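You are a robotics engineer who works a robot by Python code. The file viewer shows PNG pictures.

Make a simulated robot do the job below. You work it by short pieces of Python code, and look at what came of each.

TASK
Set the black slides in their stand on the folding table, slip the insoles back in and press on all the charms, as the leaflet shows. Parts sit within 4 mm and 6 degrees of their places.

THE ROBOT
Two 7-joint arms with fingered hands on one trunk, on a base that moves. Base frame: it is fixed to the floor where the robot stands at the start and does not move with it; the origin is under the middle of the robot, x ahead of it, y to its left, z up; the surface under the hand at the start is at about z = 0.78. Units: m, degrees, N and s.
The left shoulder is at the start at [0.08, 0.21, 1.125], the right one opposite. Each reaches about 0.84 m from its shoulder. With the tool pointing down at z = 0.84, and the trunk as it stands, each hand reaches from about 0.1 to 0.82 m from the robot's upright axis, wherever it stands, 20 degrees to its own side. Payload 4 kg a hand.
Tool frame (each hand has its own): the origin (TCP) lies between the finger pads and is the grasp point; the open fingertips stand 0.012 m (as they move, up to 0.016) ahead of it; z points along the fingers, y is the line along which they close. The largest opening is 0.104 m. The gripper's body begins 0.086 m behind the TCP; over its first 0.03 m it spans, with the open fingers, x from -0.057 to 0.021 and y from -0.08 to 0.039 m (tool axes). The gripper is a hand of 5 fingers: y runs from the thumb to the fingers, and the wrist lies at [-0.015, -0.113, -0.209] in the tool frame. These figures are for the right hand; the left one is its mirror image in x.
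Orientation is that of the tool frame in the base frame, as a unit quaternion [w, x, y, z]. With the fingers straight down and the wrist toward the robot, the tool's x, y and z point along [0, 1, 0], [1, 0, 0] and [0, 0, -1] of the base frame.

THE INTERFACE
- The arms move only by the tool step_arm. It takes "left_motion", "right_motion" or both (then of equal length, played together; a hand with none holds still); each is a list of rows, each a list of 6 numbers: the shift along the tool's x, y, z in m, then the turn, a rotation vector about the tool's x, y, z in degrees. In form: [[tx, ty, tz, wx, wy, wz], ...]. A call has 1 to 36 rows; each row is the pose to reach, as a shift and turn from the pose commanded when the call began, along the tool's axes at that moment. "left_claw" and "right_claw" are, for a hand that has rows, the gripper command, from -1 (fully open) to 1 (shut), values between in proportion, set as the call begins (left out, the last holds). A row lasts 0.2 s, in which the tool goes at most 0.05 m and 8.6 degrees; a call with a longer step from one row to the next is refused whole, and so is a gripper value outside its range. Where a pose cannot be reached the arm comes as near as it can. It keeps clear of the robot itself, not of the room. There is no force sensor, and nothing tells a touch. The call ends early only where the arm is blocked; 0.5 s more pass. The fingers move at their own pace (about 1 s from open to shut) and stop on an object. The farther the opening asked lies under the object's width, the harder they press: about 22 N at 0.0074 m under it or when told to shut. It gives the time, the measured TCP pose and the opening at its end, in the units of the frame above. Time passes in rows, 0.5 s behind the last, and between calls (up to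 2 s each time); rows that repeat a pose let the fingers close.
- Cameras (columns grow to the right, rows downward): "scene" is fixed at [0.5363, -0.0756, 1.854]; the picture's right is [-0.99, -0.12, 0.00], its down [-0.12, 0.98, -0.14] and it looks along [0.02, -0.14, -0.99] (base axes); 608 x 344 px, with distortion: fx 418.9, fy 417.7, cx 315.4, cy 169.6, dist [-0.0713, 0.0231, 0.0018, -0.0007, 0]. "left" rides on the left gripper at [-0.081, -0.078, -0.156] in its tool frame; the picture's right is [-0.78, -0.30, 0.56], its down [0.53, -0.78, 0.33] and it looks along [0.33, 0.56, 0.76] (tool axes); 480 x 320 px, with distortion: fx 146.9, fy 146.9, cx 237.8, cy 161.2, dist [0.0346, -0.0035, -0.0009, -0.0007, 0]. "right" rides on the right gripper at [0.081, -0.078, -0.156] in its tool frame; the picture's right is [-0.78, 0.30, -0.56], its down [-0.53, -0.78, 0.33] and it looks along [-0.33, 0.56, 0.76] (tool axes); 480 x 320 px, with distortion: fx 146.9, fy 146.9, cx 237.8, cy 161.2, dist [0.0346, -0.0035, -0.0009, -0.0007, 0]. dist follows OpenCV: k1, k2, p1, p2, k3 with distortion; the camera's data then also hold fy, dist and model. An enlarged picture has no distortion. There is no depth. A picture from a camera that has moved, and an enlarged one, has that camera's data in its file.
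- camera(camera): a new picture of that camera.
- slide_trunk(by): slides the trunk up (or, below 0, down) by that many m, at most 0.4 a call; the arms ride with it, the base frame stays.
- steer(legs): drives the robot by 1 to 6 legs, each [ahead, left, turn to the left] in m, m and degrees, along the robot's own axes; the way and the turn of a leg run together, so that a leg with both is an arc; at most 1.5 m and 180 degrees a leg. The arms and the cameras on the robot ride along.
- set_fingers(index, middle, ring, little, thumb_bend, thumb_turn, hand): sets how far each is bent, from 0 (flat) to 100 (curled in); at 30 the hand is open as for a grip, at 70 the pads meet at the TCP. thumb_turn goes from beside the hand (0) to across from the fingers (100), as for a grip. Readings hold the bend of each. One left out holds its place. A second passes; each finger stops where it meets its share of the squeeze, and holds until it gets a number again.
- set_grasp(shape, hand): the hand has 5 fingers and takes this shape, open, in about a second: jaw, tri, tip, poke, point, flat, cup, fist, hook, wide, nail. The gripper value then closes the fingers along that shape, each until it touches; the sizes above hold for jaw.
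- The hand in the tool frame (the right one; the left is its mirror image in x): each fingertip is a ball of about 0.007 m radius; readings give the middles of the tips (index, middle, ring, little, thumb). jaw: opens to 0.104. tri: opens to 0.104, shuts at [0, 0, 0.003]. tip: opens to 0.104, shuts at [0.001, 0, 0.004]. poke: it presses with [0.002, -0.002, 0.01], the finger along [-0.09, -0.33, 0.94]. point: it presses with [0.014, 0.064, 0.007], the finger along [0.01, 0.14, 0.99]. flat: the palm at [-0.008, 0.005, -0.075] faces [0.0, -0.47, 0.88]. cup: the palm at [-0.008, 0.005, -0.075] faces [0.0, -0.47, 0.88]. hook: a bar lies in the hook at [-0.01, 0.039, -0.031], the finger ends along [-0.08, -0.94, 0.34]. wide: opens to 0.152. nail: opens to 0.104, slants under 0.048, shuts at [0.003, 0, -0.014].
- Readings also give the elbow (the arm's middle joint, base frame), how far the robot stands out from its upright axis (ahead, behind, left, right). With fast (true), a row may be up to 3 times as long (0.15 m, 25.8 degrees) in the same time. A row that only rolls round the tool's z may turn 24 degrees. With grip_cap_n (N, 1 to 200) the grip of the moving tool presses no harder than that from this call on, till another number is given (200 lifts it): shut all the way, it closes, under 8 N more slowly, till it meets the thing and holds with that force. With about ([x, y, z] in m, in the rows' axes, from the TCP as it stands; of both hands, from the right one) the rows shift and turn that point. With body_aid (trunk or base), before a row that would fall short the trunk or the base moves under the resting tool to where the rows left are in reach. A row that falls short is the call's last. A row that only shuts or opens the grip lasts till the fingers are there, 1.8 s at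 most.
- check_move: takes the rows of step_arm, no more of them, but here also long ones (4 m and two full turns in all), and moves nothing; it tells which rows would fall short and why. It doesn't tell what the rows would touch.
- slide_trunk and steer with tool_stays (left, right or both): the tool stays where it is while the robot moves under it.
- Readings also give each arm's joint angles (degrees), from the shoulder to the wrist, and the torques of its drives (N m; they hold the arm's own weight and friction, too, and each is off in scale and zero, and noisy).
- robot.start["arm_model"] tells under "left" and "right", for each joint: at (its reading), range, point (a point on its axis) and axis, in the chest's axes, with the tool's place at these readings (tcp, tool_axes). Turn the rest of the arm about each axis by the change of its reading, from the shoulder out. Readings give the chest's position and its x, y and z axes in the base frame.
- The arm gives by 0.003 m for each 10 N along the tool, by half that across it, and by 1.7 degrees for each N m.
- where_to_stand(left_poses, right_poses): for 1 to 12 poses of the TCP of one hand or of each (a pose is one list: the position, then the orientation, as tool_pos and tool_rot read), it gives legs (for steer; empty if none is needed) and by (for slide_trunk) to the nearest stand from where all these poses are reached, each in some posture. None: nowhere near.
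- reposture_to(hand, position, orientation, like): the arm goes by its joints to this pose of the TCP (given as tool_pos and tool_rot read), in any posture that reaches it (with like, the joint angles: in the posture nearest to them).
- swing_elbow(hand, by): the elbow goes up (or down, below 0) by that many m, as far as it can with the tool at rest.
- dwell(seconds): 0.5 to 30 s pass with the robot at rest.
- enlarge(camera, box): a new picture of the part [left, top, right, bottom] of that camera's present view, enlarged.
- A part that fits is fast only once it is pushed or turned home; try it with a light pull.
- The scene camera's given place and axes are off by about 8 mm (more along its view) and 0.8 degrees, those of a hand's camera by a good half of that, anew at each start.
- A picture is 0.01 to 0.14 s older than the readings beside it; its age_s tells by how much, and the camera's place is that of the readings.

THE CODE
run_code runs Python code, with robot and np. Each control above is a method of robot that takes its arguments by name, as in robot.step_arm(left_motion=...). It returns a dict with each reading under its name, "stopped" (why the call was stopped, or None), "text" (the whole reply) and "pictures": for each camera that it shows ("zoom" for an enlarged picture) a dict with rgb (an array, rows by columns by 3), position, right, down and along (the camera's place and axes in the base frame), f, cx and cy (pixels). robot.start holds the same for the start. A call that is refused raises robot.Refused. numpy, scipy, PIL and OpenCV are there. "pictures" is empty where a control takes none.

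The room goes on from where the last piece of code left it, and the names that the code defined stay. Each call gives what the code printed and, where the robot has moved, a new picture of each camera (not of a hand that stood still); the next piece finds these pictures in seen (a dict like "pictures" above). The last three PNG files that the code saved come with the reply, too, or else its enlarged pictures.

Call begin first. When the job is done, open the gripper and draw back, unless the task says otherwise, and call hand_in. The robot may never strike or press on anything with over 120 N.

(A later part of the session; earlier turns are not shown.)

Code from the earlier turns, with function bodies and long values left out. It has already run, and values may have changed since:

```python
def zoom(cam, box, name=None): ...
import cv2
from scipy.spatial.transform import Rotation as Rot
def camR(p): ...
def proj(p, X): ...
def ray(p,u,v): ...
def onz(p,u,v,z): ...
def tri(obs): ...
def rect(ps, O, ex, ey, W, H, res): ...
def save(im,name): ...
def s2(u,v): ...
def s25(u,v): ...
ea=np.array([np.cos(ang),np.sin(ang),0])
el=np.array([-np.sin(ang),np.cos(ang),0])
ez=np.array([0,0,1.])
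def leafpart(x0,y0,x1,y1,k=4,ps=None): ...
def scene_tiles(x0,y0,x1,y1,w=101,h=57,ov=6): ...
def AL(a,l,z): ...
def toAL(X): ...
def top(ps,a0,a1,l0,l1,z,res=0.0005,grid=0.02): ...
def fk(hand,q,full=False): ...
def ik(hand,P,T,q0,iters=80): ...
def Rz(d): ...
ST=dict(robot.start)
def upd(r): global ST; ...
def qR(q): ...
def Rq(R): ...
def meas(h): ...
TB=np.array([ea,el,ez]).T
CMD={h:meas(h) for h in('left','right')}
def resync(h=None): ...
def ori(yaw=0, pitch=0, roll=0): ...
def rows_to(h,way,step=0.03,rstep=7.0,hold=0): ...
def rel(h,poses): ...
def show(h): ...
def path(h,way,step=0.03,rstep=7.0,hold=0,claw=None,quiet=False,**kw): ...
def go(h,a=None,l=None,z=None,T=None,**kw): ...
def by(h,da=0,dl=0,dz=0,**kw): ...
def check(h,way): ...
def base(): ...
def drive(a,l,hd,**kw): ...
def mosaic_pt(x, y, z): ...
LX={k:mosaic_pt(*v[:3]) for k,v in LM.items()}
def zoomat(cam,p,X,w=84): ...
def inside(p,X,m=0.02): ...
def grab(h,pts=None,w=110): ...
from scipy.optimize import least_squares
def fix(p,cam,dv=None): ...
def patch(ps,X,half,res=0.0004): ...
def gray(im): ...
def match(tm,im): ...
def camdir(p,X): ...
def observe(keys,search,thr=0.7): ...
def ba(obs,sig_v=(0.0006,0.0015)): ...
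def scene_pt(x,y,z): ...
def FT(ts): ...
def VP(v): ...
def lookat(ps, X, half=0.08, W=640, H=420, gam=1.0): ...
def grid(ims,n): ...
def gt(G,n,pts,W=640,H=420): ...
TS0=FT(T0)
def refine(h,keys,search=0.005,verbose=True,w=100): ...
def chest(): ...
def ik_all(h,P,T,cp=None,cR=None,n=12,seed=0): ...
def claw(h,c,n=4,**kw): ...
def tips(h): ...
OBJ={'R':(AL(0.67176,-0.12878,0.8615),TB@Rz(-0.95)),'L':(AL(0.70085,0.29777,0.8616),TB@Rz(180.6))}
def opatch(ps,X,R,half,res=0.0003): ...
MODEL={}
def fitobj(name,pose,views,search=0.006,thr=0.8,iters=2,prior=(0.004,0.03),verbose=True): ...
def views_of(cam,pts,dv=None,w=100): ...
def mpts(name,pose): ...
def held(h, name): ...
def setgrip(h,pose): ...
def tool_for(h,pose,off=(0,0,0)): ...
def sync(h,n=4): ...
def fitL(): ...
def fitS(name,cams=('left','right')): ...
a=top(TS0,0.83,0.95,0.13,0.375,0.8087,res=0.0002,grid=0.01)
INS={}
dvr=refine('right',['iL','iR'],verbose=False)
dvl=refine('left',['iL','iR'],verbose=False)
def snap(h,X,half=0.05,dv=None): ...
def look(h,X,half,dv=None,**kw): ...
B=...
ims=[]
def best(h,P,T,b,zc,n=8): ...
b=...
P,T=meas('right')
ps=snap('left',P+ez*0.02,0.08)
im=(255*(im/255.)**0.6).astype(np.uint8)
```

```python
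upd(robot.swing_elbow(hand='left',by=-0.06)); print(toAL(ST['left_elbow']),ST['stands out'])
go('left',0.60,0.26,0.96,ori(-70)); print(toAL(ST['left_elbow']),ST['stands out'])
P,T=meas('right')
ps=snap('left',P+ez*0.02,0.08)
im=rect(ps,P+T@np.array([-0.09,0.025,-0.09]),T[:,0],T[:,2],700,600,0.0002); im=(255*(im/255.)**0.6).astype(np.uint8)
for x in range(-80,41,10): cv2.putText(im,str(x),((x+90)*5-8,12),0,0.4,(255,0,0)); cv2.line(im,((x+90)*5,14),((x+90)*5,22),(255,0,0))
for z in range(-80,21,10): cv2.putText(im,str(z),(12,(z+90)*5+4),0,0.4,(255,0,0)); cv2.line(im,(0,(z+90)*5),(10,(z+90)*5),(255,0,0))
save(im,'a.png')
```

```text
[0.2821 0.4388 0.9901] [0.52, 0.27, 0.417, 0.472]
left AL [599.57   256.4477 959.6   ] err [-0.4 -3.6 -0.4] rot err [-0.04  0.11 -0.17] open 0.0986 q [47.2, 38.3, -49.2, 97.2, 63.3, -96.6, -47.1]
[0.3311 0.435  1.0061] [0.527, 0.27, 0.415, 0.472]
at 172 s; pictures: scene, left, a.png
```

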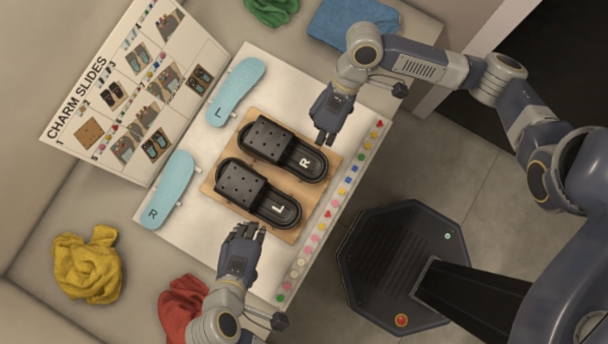

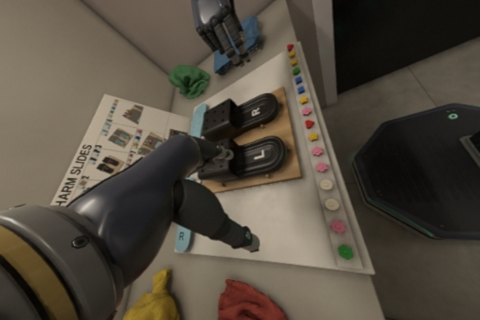

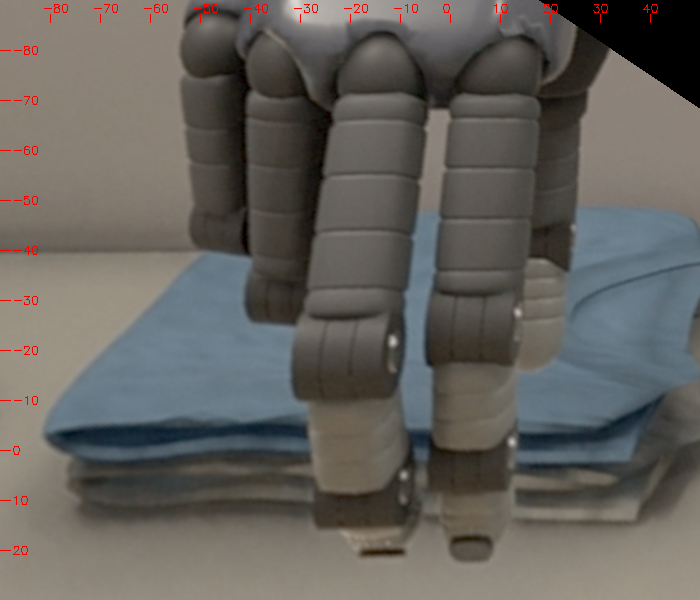

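```python
go('left',0.52,0.30,0.97,ori(-45)); go('right',0.62,-0.05,0.96,ori(45))
drive(0.20,0.09,0)
IO={'L':(AL(0.8913,0.0146,0.8083)+TB@Rz(-89.43)@np.array([0.0831,-0.0043,0]),TB@Rz(-89.43)),
    'R':(AL(0.8871,0.3238,0.8083)+TB@Rz(-89.43)@np.array([0.0831,0.0043,0]),TB@Rz(-89.43))}
for s_ in 'LR':
    O,R=IO[s_]; ms=[(R.T@(LX['i'+s_]-O),gray(opatch(TS0,LX['i'+s_],R,0.018)),0.018)]
    MODEL['i'+s_]=ms
print(check('right',[(AL(0.891,0.0216,0.93),ori(0.57)),(AL(0.891,0.0216,0.8085),ori(0.57))]))
go('right',0.80,0.0216,0.95,ori(0.57)); go('right',0.8905,0.0216,0.90,ori(0.57),claw=-0.45)
go('right',z=0.84,step=0.02); print(toAL(ST['right_elbow']),tips('right'))
sync('right',3)
dv=refine('right',['iL','iR','fL','fR'][:2])
P,T=meas('right'); save(grid([look('right',P-ez*0.02,0.08,gam=0.7),look('left',P-ez*0.02,0.08,gam=0.7)],2),'a.png')
```

```text
left AL [519.5605 299.5161 970.7   ] err [-0.4 -0.5  0.7] rot err [-0.22 -0.29  0.06] open 0.0986 q [67.2, 18.8, -50.6, 122.6, 48.2, -104.4, -35.0]
right AL [619.3744 -48.661  960.    ] err [-0.6  1.3  0. ] rot err [ 0.11 -0.02 -0.15] open 0.0581 q [52.2, 43.5, -67.7, 104.5, 52.9, -79.5, -11.9]
base (np.float64(0.20352755554523025), np.float64(0.08740585869255692), 0.10000000000000142)
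every row is in reach
right fingertips at the last pose, as now bent (base frame): [[0.863, -0.342, 0.805], [0.856, -0.358, 0.805], [0.81, -0.356, 0.864], [0.805, -0.366, 0.871], [0.793, -0.321, 0.806]]
right AL [800.8289  21.2961 952.1   ] err [ 0.8 -0.3  2.1] rot err [ 0.19 -0.12 -0.07] open 0.0581 q [17.6, 52.4, -59.8, 81.2, 20.0, -80.2, 43.7]
right AL [891.0287  23.0049 900.7   ] err [0.5 1.4 0.7] rot err [ 0.1  -0.06  0.18] open 0.0761 q [7.3, 59.3, -57.0, 50.2, 24.6, -60.8, 37.6]
right AL [890.8572  23.1484 840.3   ] err [0.4 1.5 0.3] rot err [ 0.1  -0.06  0.18] open 0.0761 q [4.4, 55.7, -57.0, 42.0, 22.2, -51.7, 38.2]
[ 0.5209 -0.1546  1.072 ] [[ 0.0087  0.045   0.0037]
 [-0.0092  0.0446  0.0039]
 [-0.0246 -0.0068 -0.0555]
 [-0.036  -0.0079 -0.0613]
 [ 0.0004 -0.0447  0.0035]]
sync right [0.5716 0.8831 1.0333] [ 0.0844 -0.1273  0.0983]
dv [0. 0. 0.] [0. 0. 0.]
at 182 s; pictures: scene, right, left, a.png
```

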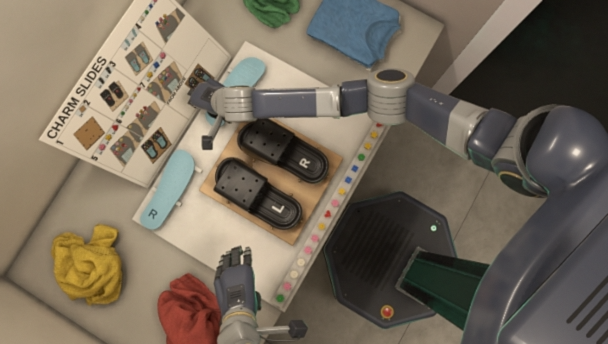

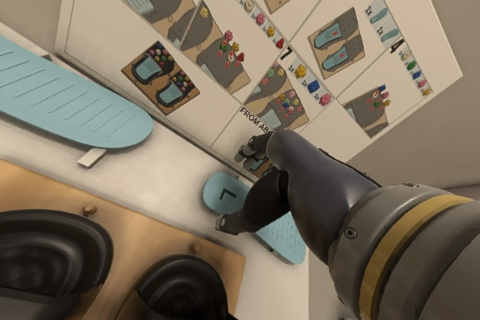

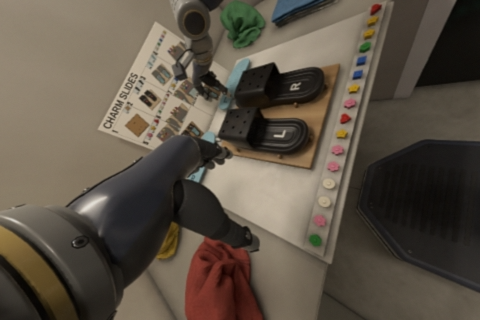

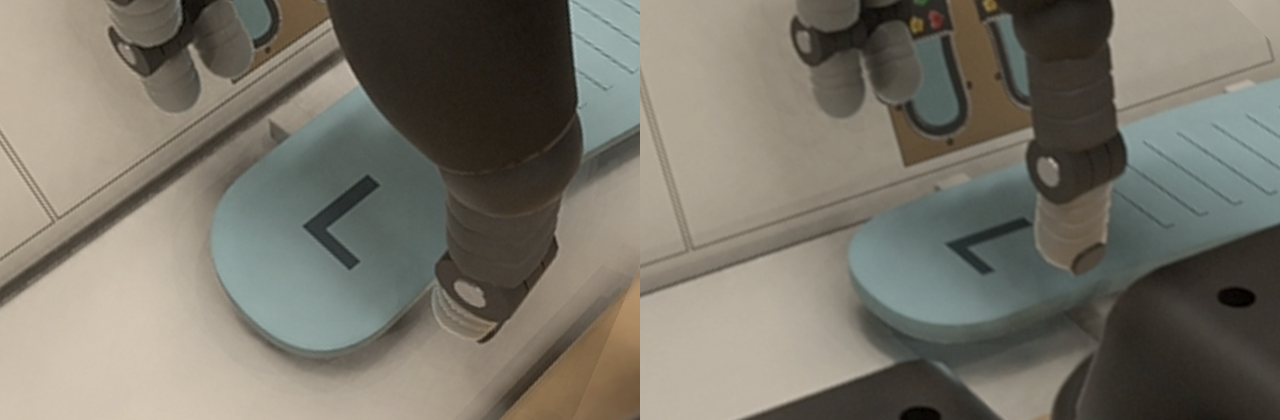

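```python
go('right',0.8908,0.0220,0.82,ori(1.5),step=0.01,claw=-0.32)
go('right',z=0.8088,step=0.005,hold=1); print(tips('right'))
def tipsW(h): P,T=meas(h); return np.array([toAL(P+T@t) for t in tips(h)])*1000
print(tipsW('right'))
pI=fitobj('iL',IO['L'],[views_of('right',mpts('iL',IO['L']),w=160)],prior=(0.004,0.001),thr=0.6)
P,T=meas('right'); save(grid([look('right',P,0.06,gam=0.7),look('left',P,0.06,gam=0.7)],2),'a.png')
```

```text
right AL [890.8652  21.6253 820.6   ] err [ 0.1 -0.4  0.6] rot err [-0.    0.   -0.43] open 0.0692 q [3.1, 54.9, -56.7, 38.1, 22.2, -48.0, 37.4]
right AL [891.9099  22.7338 809.    ] err [1.1 0.7 0.2] rot err [-0.    0.   -0.43] open 0.0694 q [2.0, 54.6, -56.5, 35.4, 22.1, -45.8, 37.4]
[[ 0.009   0.0406  0.0036]
 [-0.0094  0.0402  0.0041]
 [-0.0246 -0.0068 -0.0555]
 [-0.036  -0.0079 -0.0613]
 [-0.0003 -0.0417  0.0028]]
[[932.3346  32.491  805.4   ]
 [932.2785  14.0867 804.9   ]
 [885.5708  -1.989  864.5   ]
 [884.684  -13.4076 870.3   ]
 [850.2228  21.6545 806.2   ]]
no matches
at 184 s; pictures: scene, right, a.png
```

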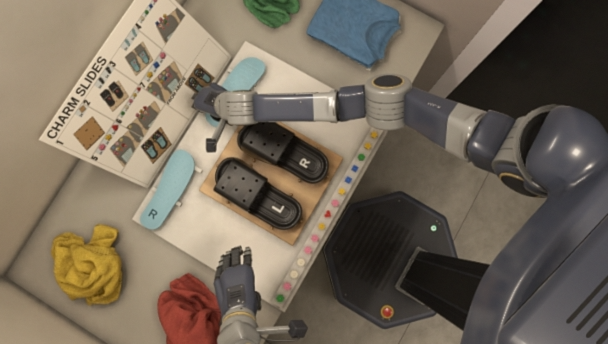

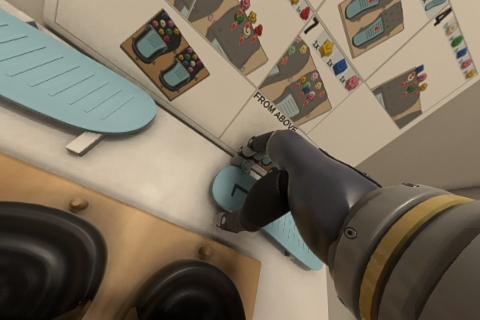

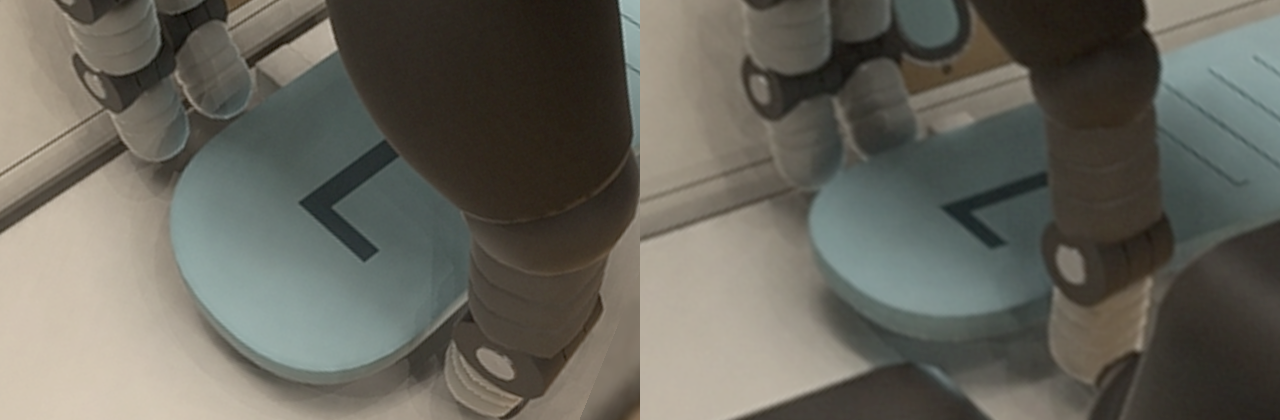

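```python
by('right',da=-0.0005,dl=-0.001,dz=-0.0006,step=0.002)
claw('right',1,n=4,grip_cap_n=12); print(ST['right_opening'],ST['right_bend']); print(tipsW('right'))
setgrip('right',IO['L'])
by('right',dz=0.012,step=0.004,hold=1); print(tipsW('right'))
P,T=meas('right'); X=P-el*0.07
save(grid([look('right',P,0.06,gam=0.7),look('left',P,0.06,gam=0.7),look('right',X,0.14,gam=0.7),look('left',X,0.14,gam=0.7)],2),'a.png')
```

```text
right AL [891.6627  22.2991 808.2   ] err [1.4 1.3 0. ] rot err [-0.    0.   -0.43] open 0.0694 q [2.2, 54.4, -56.5, 35.7, 22.0, -45.8, 37.5]
0.0519 [52.0, 51.0, 100.0, 100.0, 49.0, 100.0]
[[921.7012  31.624  804.8   ]
 [923.5299  14.0551 804.1   ]
 [884.3377  -2.7803 871.5   ]
 [883.9415 -13.6896 876.7   ]
 [854.27    21.9621 805.2   ]]
right AL [891.9458  20.8956 819.2   ] err [ 1.6 -0.1 -1. ] rot err [-0.    0.   -0.43] open 0.0518 q [3.2, 54.7, -56.3, 38.4, 21.9, -48.1, 37.2]
[[922.076   30.2604 815.8   ]
 [923.9047  12.6915 815.1   ]
 [887.6195  -4.4896 884.3   ]
 [887.127  -15.6008 890.6   ]
 [854.6448  20.5985 816.2   ]]
at 187 s; pictures: scene, right, a.png
```

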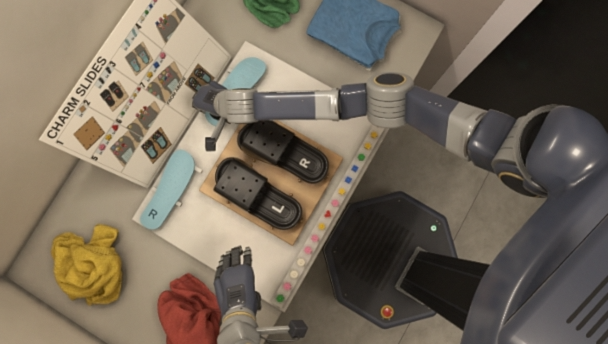

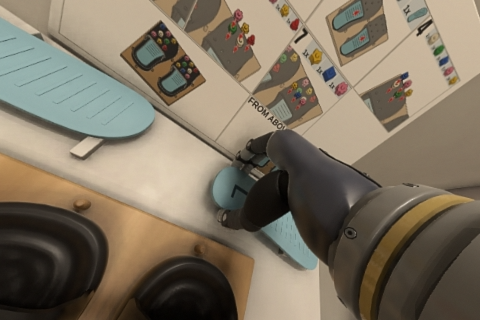

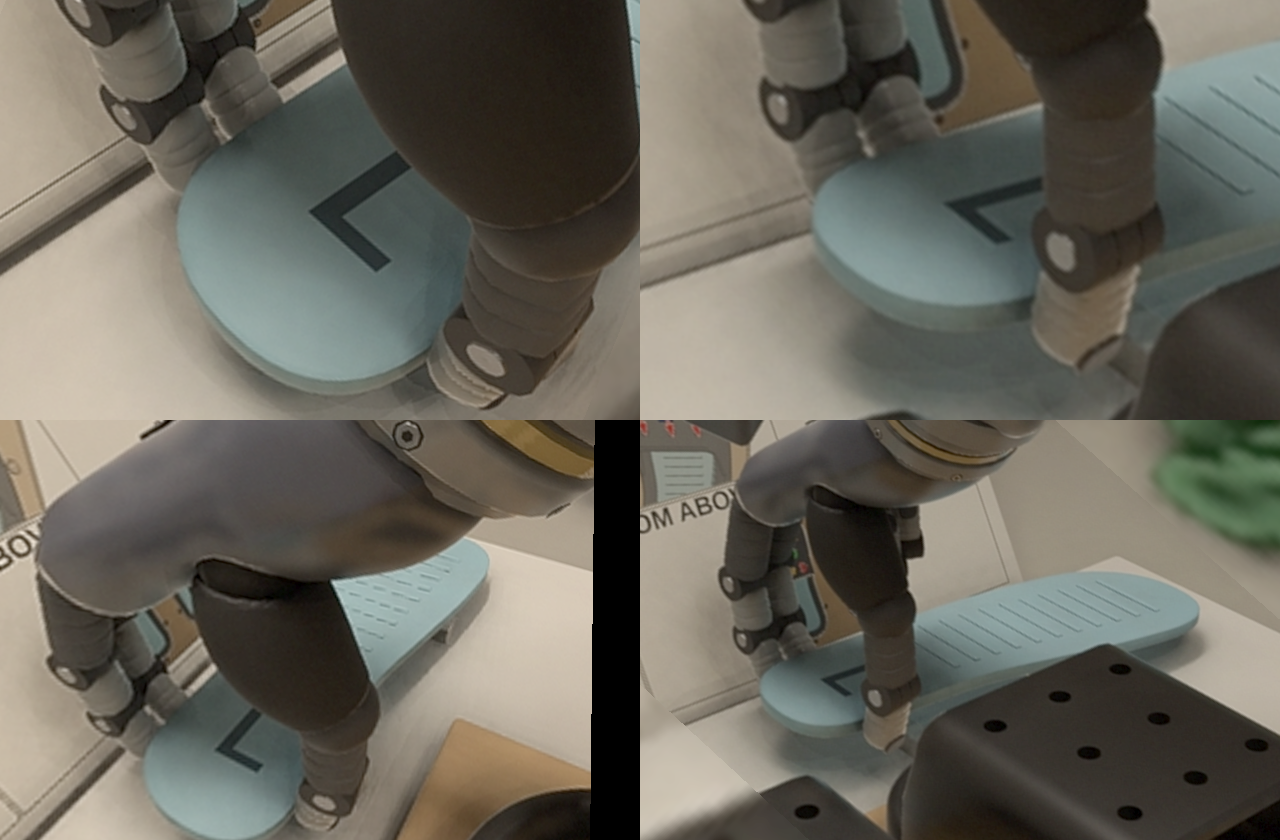

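```python
from scipy.ndimage import gaussian_filter1d, map_coordinates
OUT={}; TH=0.006
for s_ in 'LR':
    pts=gaussian_filter1d(INS[s_],12,axis=0,mode='wrap'); tan=np.roll(pts,-8,0)-np.roll(pts,8,0); n=np.c_[tan[:,1],-tan[:,0]]; n/=np.linalg.norm(n,axis=1)[:,None]
    if np.mean(((pts-pts.mean(0))*n).sum(1))<0: n=-n
    X=np.array([AL(a,l,0.8087) for a,l in pts]); N=np.array([AL(a,l,0) for a,l in n]); o=TS0[0]['position']
    vis=((o-X)*N).sum(1)>0; zz=np.where(vis,0.8083-TH,0.8083); X=o+(X-o)*((zz-o[2])/(X[:,2]-o[2]))[:,None]; X[:,2]=0.8083
    O,R=IO[s_]; OUT[s_]=(((X-O)@R)[::16],(N@R)[::16])
def cy(im): im=im.astype(np.float32); return (im[...,2]-im[...,0])/(im.sum(-1)/3+15)
def fitins(s_,pose,pics,rng=(0.012,0.006,0.003,0.002),verbose=True,prior=(0.01,0.2)):
    O0,R0_=pose; y=np.zeros(6); x,n=OUT[s_]; C=[cv2.GaussianBlur(cy(p['rgb']),(0,0),0.8) for p in pics]
    def ps(y): return O0+y[:3],Rot.from_rotvec(y[3:]).as_matrix()@R0_
    for rg in rng:
        O,R=ps(y); ob=[]
        for p,c in zip(pics,C):
            N=n@R.T; X=O+x@R.T; vis=((p['position']-X)*N).sum(1)>0; xs=x-np.outer(vis*TH,[0,0,1]); X=O+xs@R.T
            uv=proj(p,X); Tn=np.cross(R[:,2],N); t2=proj(p,X+Tn*0.001)-uv; n2=np.c_[t2[:,1],-t2[:,0]]; n2/=np.linalg.norm(n2,axis=1)[:,None]+1e-9
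            n2*=np.sign((n2*(proj(p,X+N*0.001)-uv)).sum(1))[:,None]
            pxm=p['f']/((X-p['position'])@p['along']); ts=np.linspace(-1,1,81); H,W=c.shape
            for i in range(len(x)):
                q=uv[i]+np.outer(ts*rg*pxm[i],n2[i])
                if q.min()<1 or q[:,0].max()>W-2 or q[:,1].max()>H-2: continue
                v=map_coordinates(c,[q[:,1],q[:,0]],order=1)>-0.03
                k=np.where(v[:-1]&~v[1:])[0]
                if len(k)!=1 or not v[0]: continue
                ob.append((p,xs[i],q[k[0]]/2+q[k[0]+1]/2,n2[i]/pxm[i]))
        def f(y):
            O,R=ps(y); return np.r_[[((proj(p,O+R@xx)-q)@nn)/0.0004 for p,xx,q,nn in ob],y[:3]/prior[0],y[3:]/prior[1]]
        s=least_squares(f,y,x_scale=0.001,loss='cauchy'); y=s.x
    O,R=ps(y)
    if verbose: print('insole',s_,'at',np.round(toAL(O)*1000,1),'ypr',np.round(Rot.from_matrix(TB.T@R).as_euler('ZYX',degrees=True),2),'n',len(ob),'med',round(float(np.median(np.abs(s.fun[:-6]))*0.4),2),'heel',np.round(toAL(O+R@[-0.12,0,0])*1000,1),'toe',np.round(toAL(O+R@[0.097,0,0])*1000,1))
    return O,R
def drawins(v,s_,pose):
    im=v['rgb'].copy()
    for u,w in proj(v,pose[0]+OUT[s_][0]@pose[1].T): cv2.circle(im,(int(round(u)),int(round(w))),1,(255,0,0),-1)
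    return im
def inspics(s_,pose,cams):
    O,R=pose; out=[]
    for c in cams:
        for xx in (-0.075,0.045):
            z=snap(c,O+R@[xx,0,0],0.06)[1]; out.append(z)
    return out
pp=held('right','iL'); pics=inspics('L',pp,('right','left','scene'))
pI=fitins('L',pp,pics)
save(grid([cv2.resize(drawins(p,'L',pI),(600,400)) for p in pics],2),'a.png')
```

```text
insole L at [885.4 -69.7 814.3] ypr [-89.44   2.88   1.33] n 352 med 0.25 heel [884.2  50.1 820.4] toe [ 886.3 -166.6  809.5]
at 187 s; pictures: a.png
```

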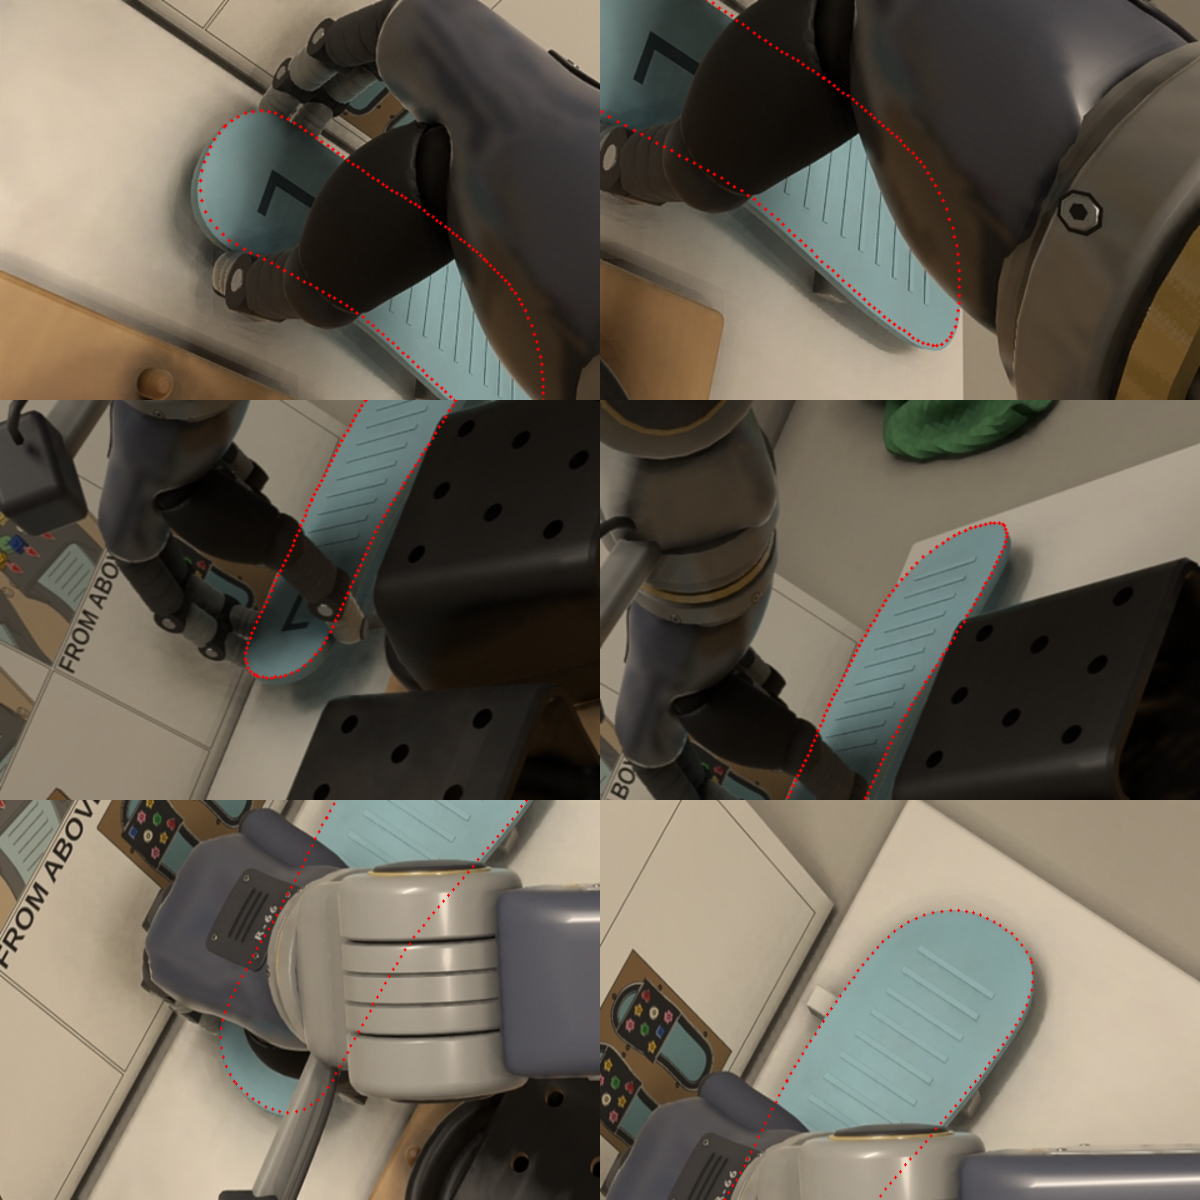

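```python
setgrip('right',pI)
by('right',dz=0.02,step=0.007,hold=8)
pp=held('right','iL'); pI=fitins('L',pp,inspics('L',pp,('right','left','scene'))); print(ST['right_opening'],tips('right'))
save(grid([look('left',pI[0],0.14,gam=0.7)],1),'a.png')
```

```text
right AL [890.3589  20.5328 839.    ] err [ 0.1 -0.5 -1.2] rot err [-0.    0.   -0.43] open 0.0518 q [5.0, 55.8, -57.9, 42.2, 23.2, -51.5, 37.7]
insole L at [885.9 -70.2 834.1] ypr [-89.59   3.35  -0.23] n 383 med 0.37 heel [885.1  49.6 841.1] toe [ 886.6 -167.   828.5]
0.0518 [[ 0.0088  0.0303  0.0034]
 [-0.0088  0.0318  0.0041]
 [-0.0253 -0.0048 -0.0651]
 [-0.0364 -0.0055 -0.0714]
 [ 0.0004 -0.0373  0.003 ]]
at 189 s; pictures: scene, right, a.png
```

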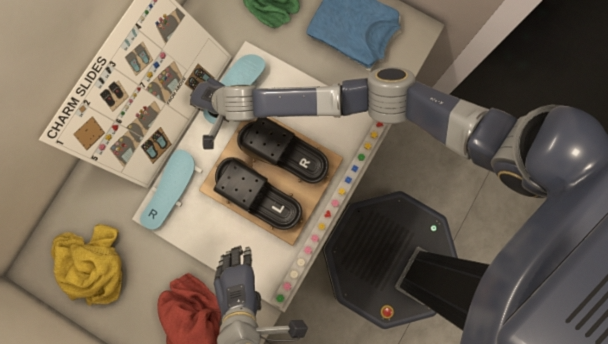

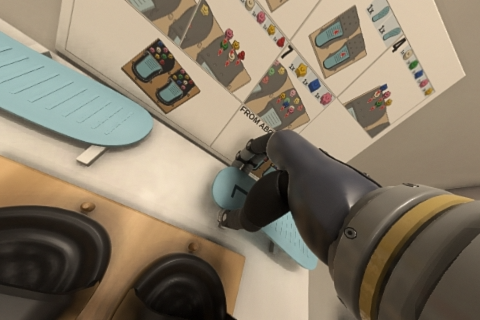

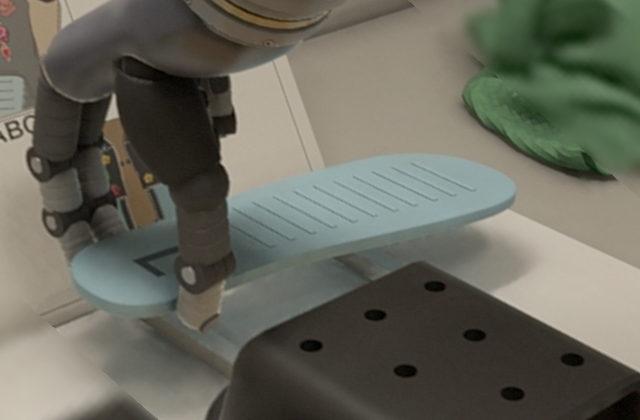

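```python
setgrip('right',pI)
def inspose(s_,dx=0,dy=0,dz=0,pitch=0,yaw=0):
    O,R=OBJ[s_]; R=TB@Rz(Rot.from_matrix(TB.T@R).as_euler('ZYX',degrees=True)[0])
    return O+R@np.array([dx,dy,-0.0447+dz]), R@Rz(yaw)@Rot.from_euler('y',pitch,degrees=True).as_matrix()
w1=tool_for('right',inspose('L',-0.11,0.005,0.10,2)); w2=tool_for('right',inspose('L',-0.125,0.005,0.022,2)); w3=tool_for('right',inspose('L',0,0,0.006,3))
way=[(AL(0.885,0.021,0.935),CMD['right'][1]),(AL(0.70,0.09,0.935),ori(45)),w1,w2,w3]
txt=check('right',way); print(txt)
if txt.startswith('every'):
    go('left',0.60,0.34,0.96,ori(-60)); print(toAL(ST['left_elbow']),ST['stands out'])
    path('right',way[:1],step=0.015)
    path('right',way[1:3],step=0.02,rstep=4.5); print(toAL(ST['right_elbow']))
    pp=held('right','iL'); pI=fitins('L',pp,inspics('L',pp,('right','left','scene'))); print(ST['right_opening'])
```

```text
every row is in reach
right fingertips at the last pose, as now bent (base frame): [[0.62, -0.073, 0.838], [0.637, -0.078, 0.838], [0.637, -0.118, 0.907], [0.648, -0.123, 0.913], [0.602, -0.138, 0.839]]
left AL [602.7377 343.2066 959.3   ] err [ 2.7  3.2 -0.7] rot err [-0.41  0.05  0.04] open 0.0986 q [66.6, 28.5, -47.2, 108.2, 61.1, -106.0, -51.3]
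[0.3253 0.4248 0.9807] [0.754, 0.27, 0.409, 0.324]
right AL [886.3636  21.1945 934.5   ] err [ 1.4  0.2 -0.5] rot err [ 0.04 -0.16 -0.43] open 0.0512 q [9.1, 61.1, -56.5, 55.4, 26.1, -66.2, 36.8]
right AL [497.3511 155.7349 932.8   ] err [ 1.4 -1.  -2. ] rot err [ 0.02  0.23 -0.26] open 0.0509 q [26.9, 40.4, -83.6, 113.4, 52.9, -75.5, -16.0]
[ 0.447  -0.2278  1.0182]
insole L at [590.9 148.4 925.8] ypr [-0.94  5.18 -1.09] n 456 med 0.42 heel [471.4 150.3 936.6] toe [687.5 146.8 917. ]
0.0509
at 197 s; pictures: scene, right, left, 635_zoom.png, 637_zoom.png, 639_zoom.png
```

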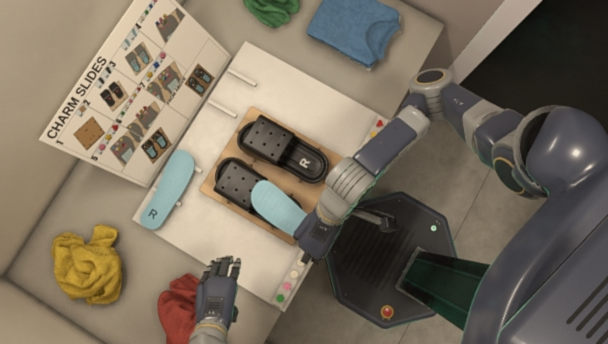

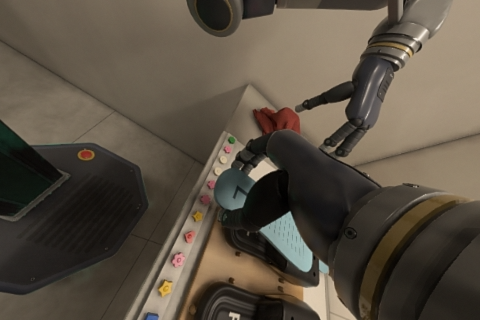

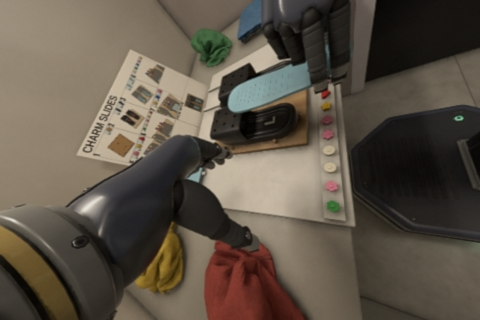

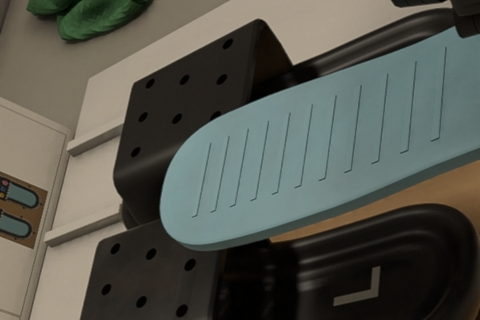

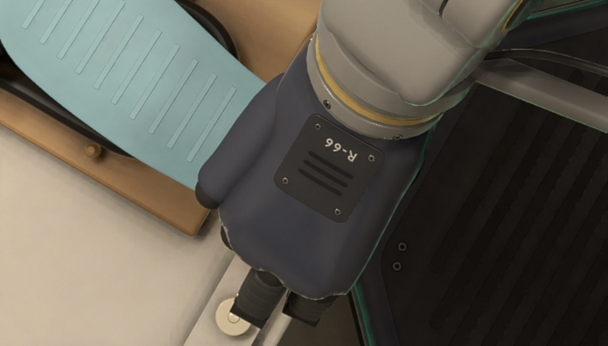

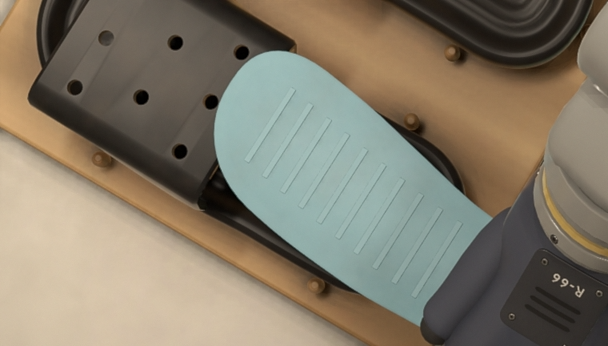

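```python
setgrip('right',pI)
path('right',[tool_for('right',inspose('L',-0.125,0.005,0.10,1)),tool_for('right',inspose('L',-0.125,0.005,0.022,1))],step=0.02)
pp=held('right','iL'); pI=fitins('L',pp,inspics('L',pp,('right','left','scene'))); setgrip('right',pI)
path('right',[tool_for('right',inspose('L',-0.122,0.005,0.021,1)),tool_for('right',inspose('L',-0.06,0.005,0.02,1)),tool_for('right',inspose('L',-0.025,0.002,0.018,1)),tool_for('right',inspose('L',-0.004,0.0,0.015,1.5))],step=0.015)
pp=held('right','iL'); pics=inspics('L',pp,('right','left','scene')); pI=fitins('L',pp,pics); print(ST['right_opening'])
print('target',toAL(inspose('L')[0])*1000)
X=AL(0.68,0.146,0.84); save(grid([look('right',AL(0.62,0.146,0.84),0.09,gam=0.6),look('left',X,0.14,gam=0.6),drawins(look('scene',X,0.14,gam=0.6),'L',pI)],2),'a.png')
```

```text
right AL [478.7625 157.3573 853.6   ] err [ 2.1 -1.3 -1.4] rot err [-0.1   0.16 -0.2 ] open 0.0509 q [41.3, 31.5, -105.2, 109.8, 39.3, -61.6, -22.6]
insole L at [573.1 152.4 852.4] ypr [-0.12  1.13 -0.07] n 382 med 0.21 heel [453.2 152.6 854.8] toe [670.1 152.2 850.5]
right AL [596.6579 151.0444 848.4   ] err [ 0.  -1.1 -0.6] rot err [-0.03 -0.3  -0.18] open 0.0509 q [27.4, 41.4, -84.9, 90.2, 59.1, -58.8, -38.2]
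insole L at [691.9 146.1 848.7] ypr [-0.17  0.37  0.14] n 177 med 0.37 heel [571.9 146.5 849.5] toe [788.9 145.8 848.1]
0.0509
target [697.0913 145.3909 830.8273]
at 202 s; pictures: scene, right, a.png
```

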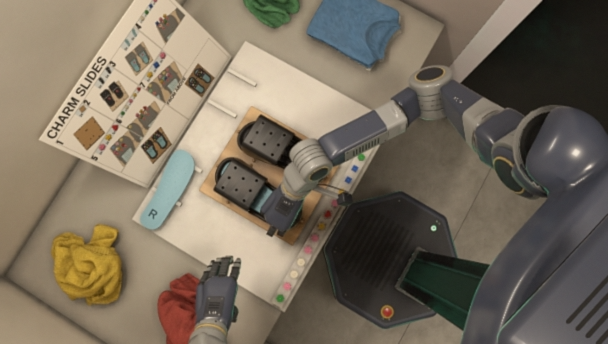

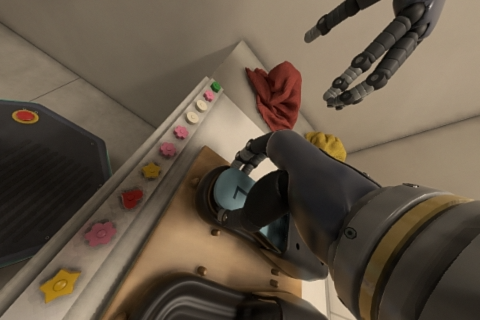

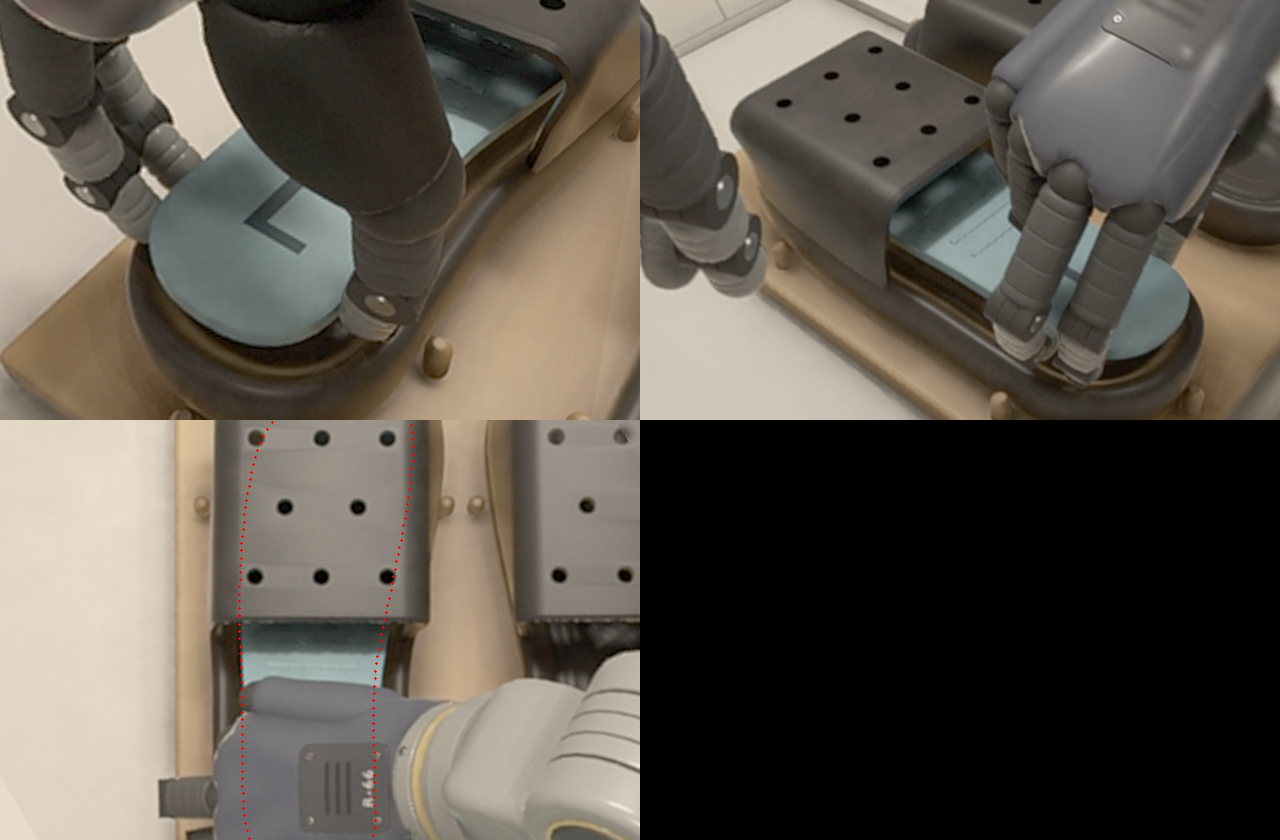

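```python
P,T=CMD['right']; Rp=Rot.from_rotvec(el*np.radians(1.6)).as_matrix()
path('right',[(P+AL(0.0048,-0.0008,-0.002),T),(P+AL(0.0048,-0.0008,-0.007),Rp@T)],step=0.003,hold=1)
pp=held('right','iL'); pI=fitins('L',pp,inspics('L',pp,('right','left','scene'))); print(tipsW('right'))
X=AL(0.68,0.146,0.84); save(grid([look('right',AL(0.61,0.146,0.835),0.07,gam=0.6),look('left',AL(0.63,0.146,0.835),0.08,gam=0.6),look('scene',AL(0.79,0.14,0.83),0.06,gam=0.6)],2),'a.png')
```

```text
right AL [600.5734 150.566  842.7   ] err [-0.9 -0.8  0.7] rot err [-0.06 -0.14 -0.13] open 0.0509 q [25.9, 42.1, -83.5, 87.2, 62.1, -59.2, -40.0]
insole L at [695.7 145.4 841.1] ypr [-0.18  2.23 -1.55] n 167 med 0.25 heel [575.8 145.8 845.8] toe [792.6 145.1 837.3]
[[591.7338 179.7324 838.8632]
 [609.5879 182.2675 839.6771]
 [621.4797 145.8558 908.8045]
 [632.3479 143.9516 916.1834]
 [602.6692 113.4555 839.3077]]
at 203 s; pictures: scene, right, a.png
```

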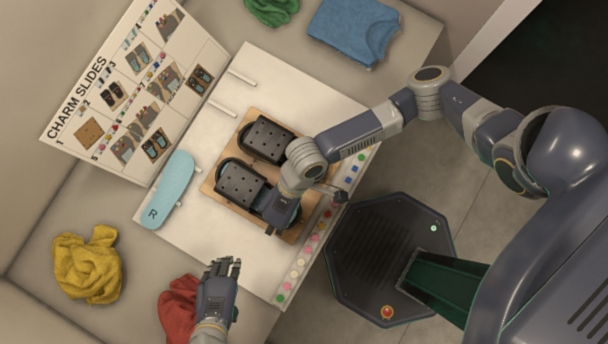

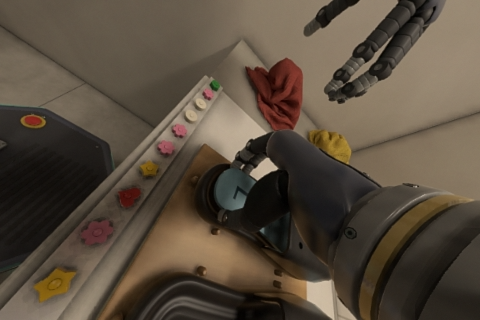

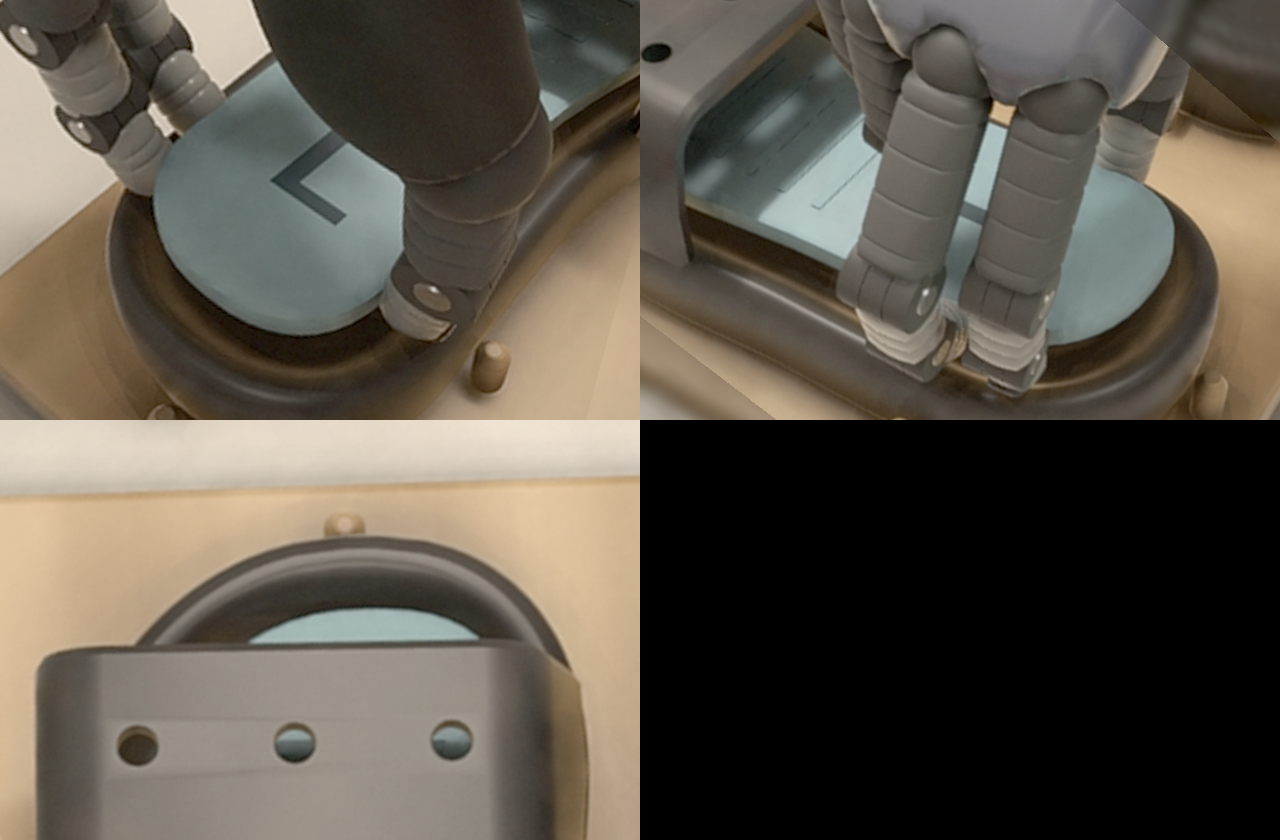

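```python
P,T=CMD['right']; Rp=Rot.from_rotvec(el*np.radians(1.7)).as_matrix()
path('right',[(P+AL(0.0012,0,-0.0012),Rp@T)],step=0.001,hold=1)
claw('right',-0.3,n=3); print(ST['right_opening'])
by('right',dz=0.03,step=0.008)
go('right',0.56,0.02,0.93,ori(80))
OBJ['L']=fitS('L')
pp=inspose('L'); pI=fitins('L',pp,inspics('L',pp,('right','left','scene')),rng=(0.006,0.003,0.002,0.002)); print('target',toAL(inspose('L')[0])*1000)
X=AL(0.686,0.146,0.83); save(grid([look('right',AL(0.61,0.146,0.835),0.07,gam=0.6),look('left',AL(0.63,0.146,0.835),0.08,gam=0.6),look('scene',AL(0.78,0.14,0.83),0.07,gam=0.6),look('scene',AL(0.61,0.146,0.83),0.09,gam=0.6)],2),'a.png')
```

```text
right AL [602.3996 150.3787 844.8   ] err [-0.2 -1.   4. ] rot err [-0.56 -0.07 -0.12] open 0.0508 q [24.6, 42.9, -82.5, 85.6, 64.1, -60.2, -40.2]
0.0693
right AL [601.6101 150.6897 868.7   ] err [-1.  -0.7 -2.1] rot err [-0.11  0.02 -0.11] open 0.0667 q [24.9, 45.3, -81.4, 88.9, 65.3, -62.5, -37.4]
right AL [560.5127  20.5046 929.2   ] err [ 0.5  0.5 -0.8] rot err [0.1  0.13 0.26] open 0.0668 q [58.9, 44.6, -88.4, 113.5, 67.4, -76.1, -32.6]
L at [697.2 145.  875.6] yaw,pitch,roll [ 0.22 -0.17  0.24] obs [(0, 0), (0, 3), (0, 4), (0, 5), (0, 6), (0, 7), (1, 0), (1, 1), (1, 2), (1, 3), (1, 4), (1, 5), (1, 6), (1, 7)] res mm 0.36
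insole L at [695.2 145.9 833.7] ypr [ 0.36 -0.15 -2.03] n 248 med 0.23 heel [575.2 145.2 833.3] toe [792.2 146.5 833.9]
target [697.2452 144.9503 830.9169]
at 210 s; pictures: scene, right, a.png
```

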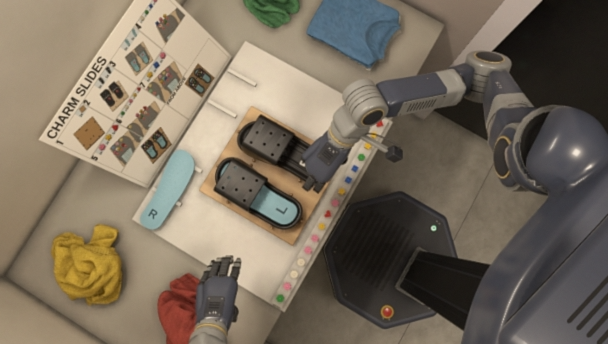

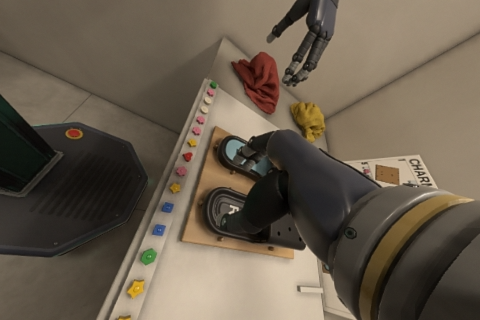

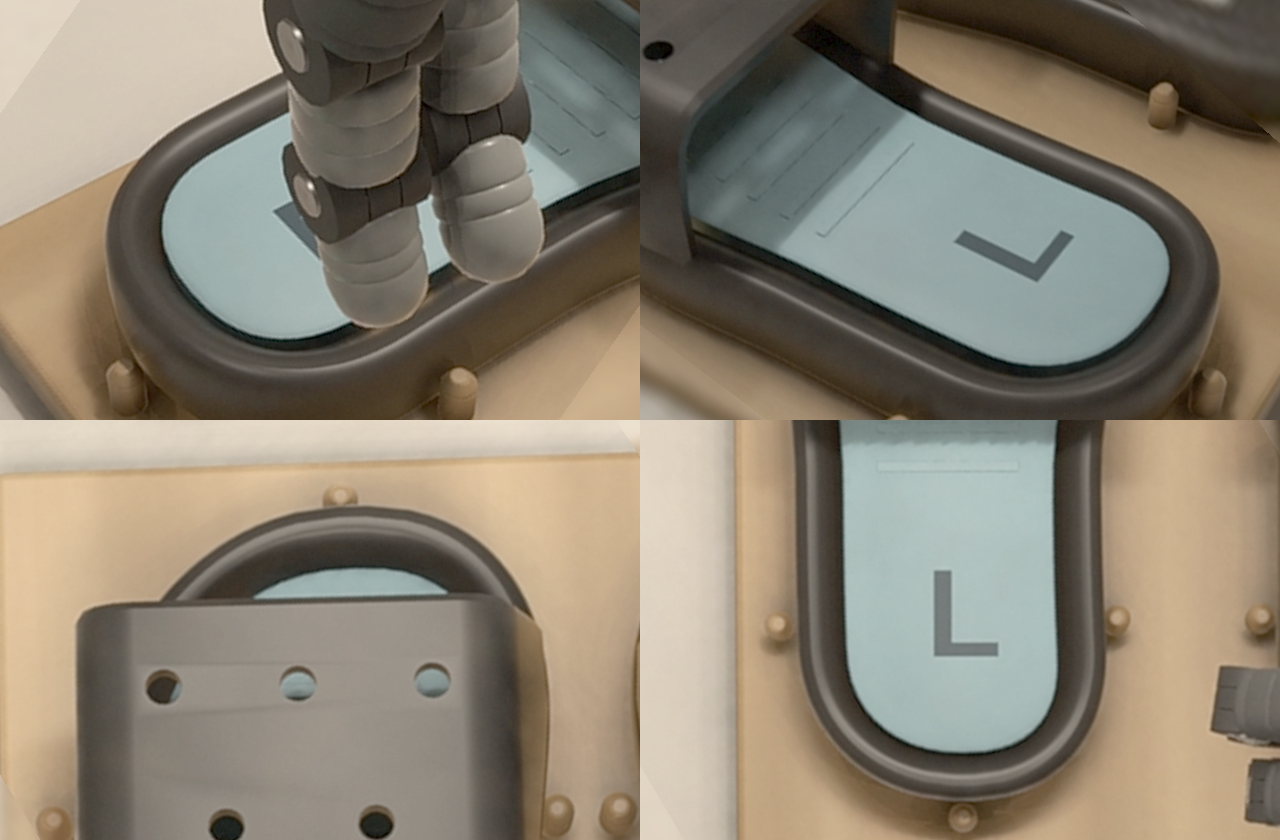

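```python
def HV(h,keys=None):
    return refine(h,keys or ['iR'],verbose=False)
def refine_on(h,items,verbose=False):
    # items: list of (name,pose) of known, resting objects
    p=robot.camera(camera=h)['pictures'][h]; pf=fix(p,h); ob=[]; zs=[]
    for name,(O,R) in items:
        for x,tm,half in MODEL[name]:
            X=O+R@x
            if not inside(pf,X,0.008): continue
            if not any(inside(z,X,half+0.004) for z in zs): zs.append(fix(zoomat(h,pf,X,110),h))
            d,sc=match(tm,gray(opatch([pf]+zs,X,R,half+0.004)))
            if d is not None and sc>0.85: ob.append((X,camdir(pf,X-R[:,1]*d[0]*0.0003-R[:,0]*d[1]*0.0003)))
    def f(x):
        q=fix(p,h,x); r=[np.cross(camR(q)@(X-q['position']),d)/0.0002 for X,d in ob]
        return np.concatenate(r+[x/np.array([0.0007]*3+[0.0015]*3)])
    dv=least_squares(f,np.zeros(6),x_scale=0.001,loss='soft_l1').x
    if verbose: print(h,'n',len(ob),'dv',toAL(dv[:3])*1000,np.degrees(TB.T@dv[3:]))
    return dv
go('right',0.60,-0.04,0.96,ori(60))
known=[('L',OBJ['L']),('R',OBJ['R'])]
pp=inspose('L')
vs=[views_of('scene',mpts('iL',pp))]+[views_of(h,mpts('iL',pp),refine_on(h,known,True)) for h in('left','right')]
q=fitobj('iL',pp,vs,prior=(0.01,0.0001),thr=0.7); print('target',toAL(pp[0])*1000)
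```

```text
right AL [601.276  -40.3919 959.3   ] err [ 1.3 -0.4 -0.7] rot err [ 0.01  0.11 -0.5 ] open 0.0668 q [66.0, 46.2, -81.8, 115.7, 64.1, -78.4, -20.2]
left n 17 dv [-0.0305  0.6163  0.653 ] [ 0.0414  0.0346 -0.0934]
right n 11 dv [-0.2703 -0.0038 -0.2786] [ 0.1262  0.0527 -0.0285]
iL at [696.  144.9 831.5] yaw,pitch,roll [0.22 0.   0.  ] obs [(0, 0), (1, 0), (2, 0)] res mm 0.17
target [697.2452 144.9503 830.9169]
at 211 s; pictures: scene, right, 748_zoom.png, 749_zoom.png, 751_zoom.png
```

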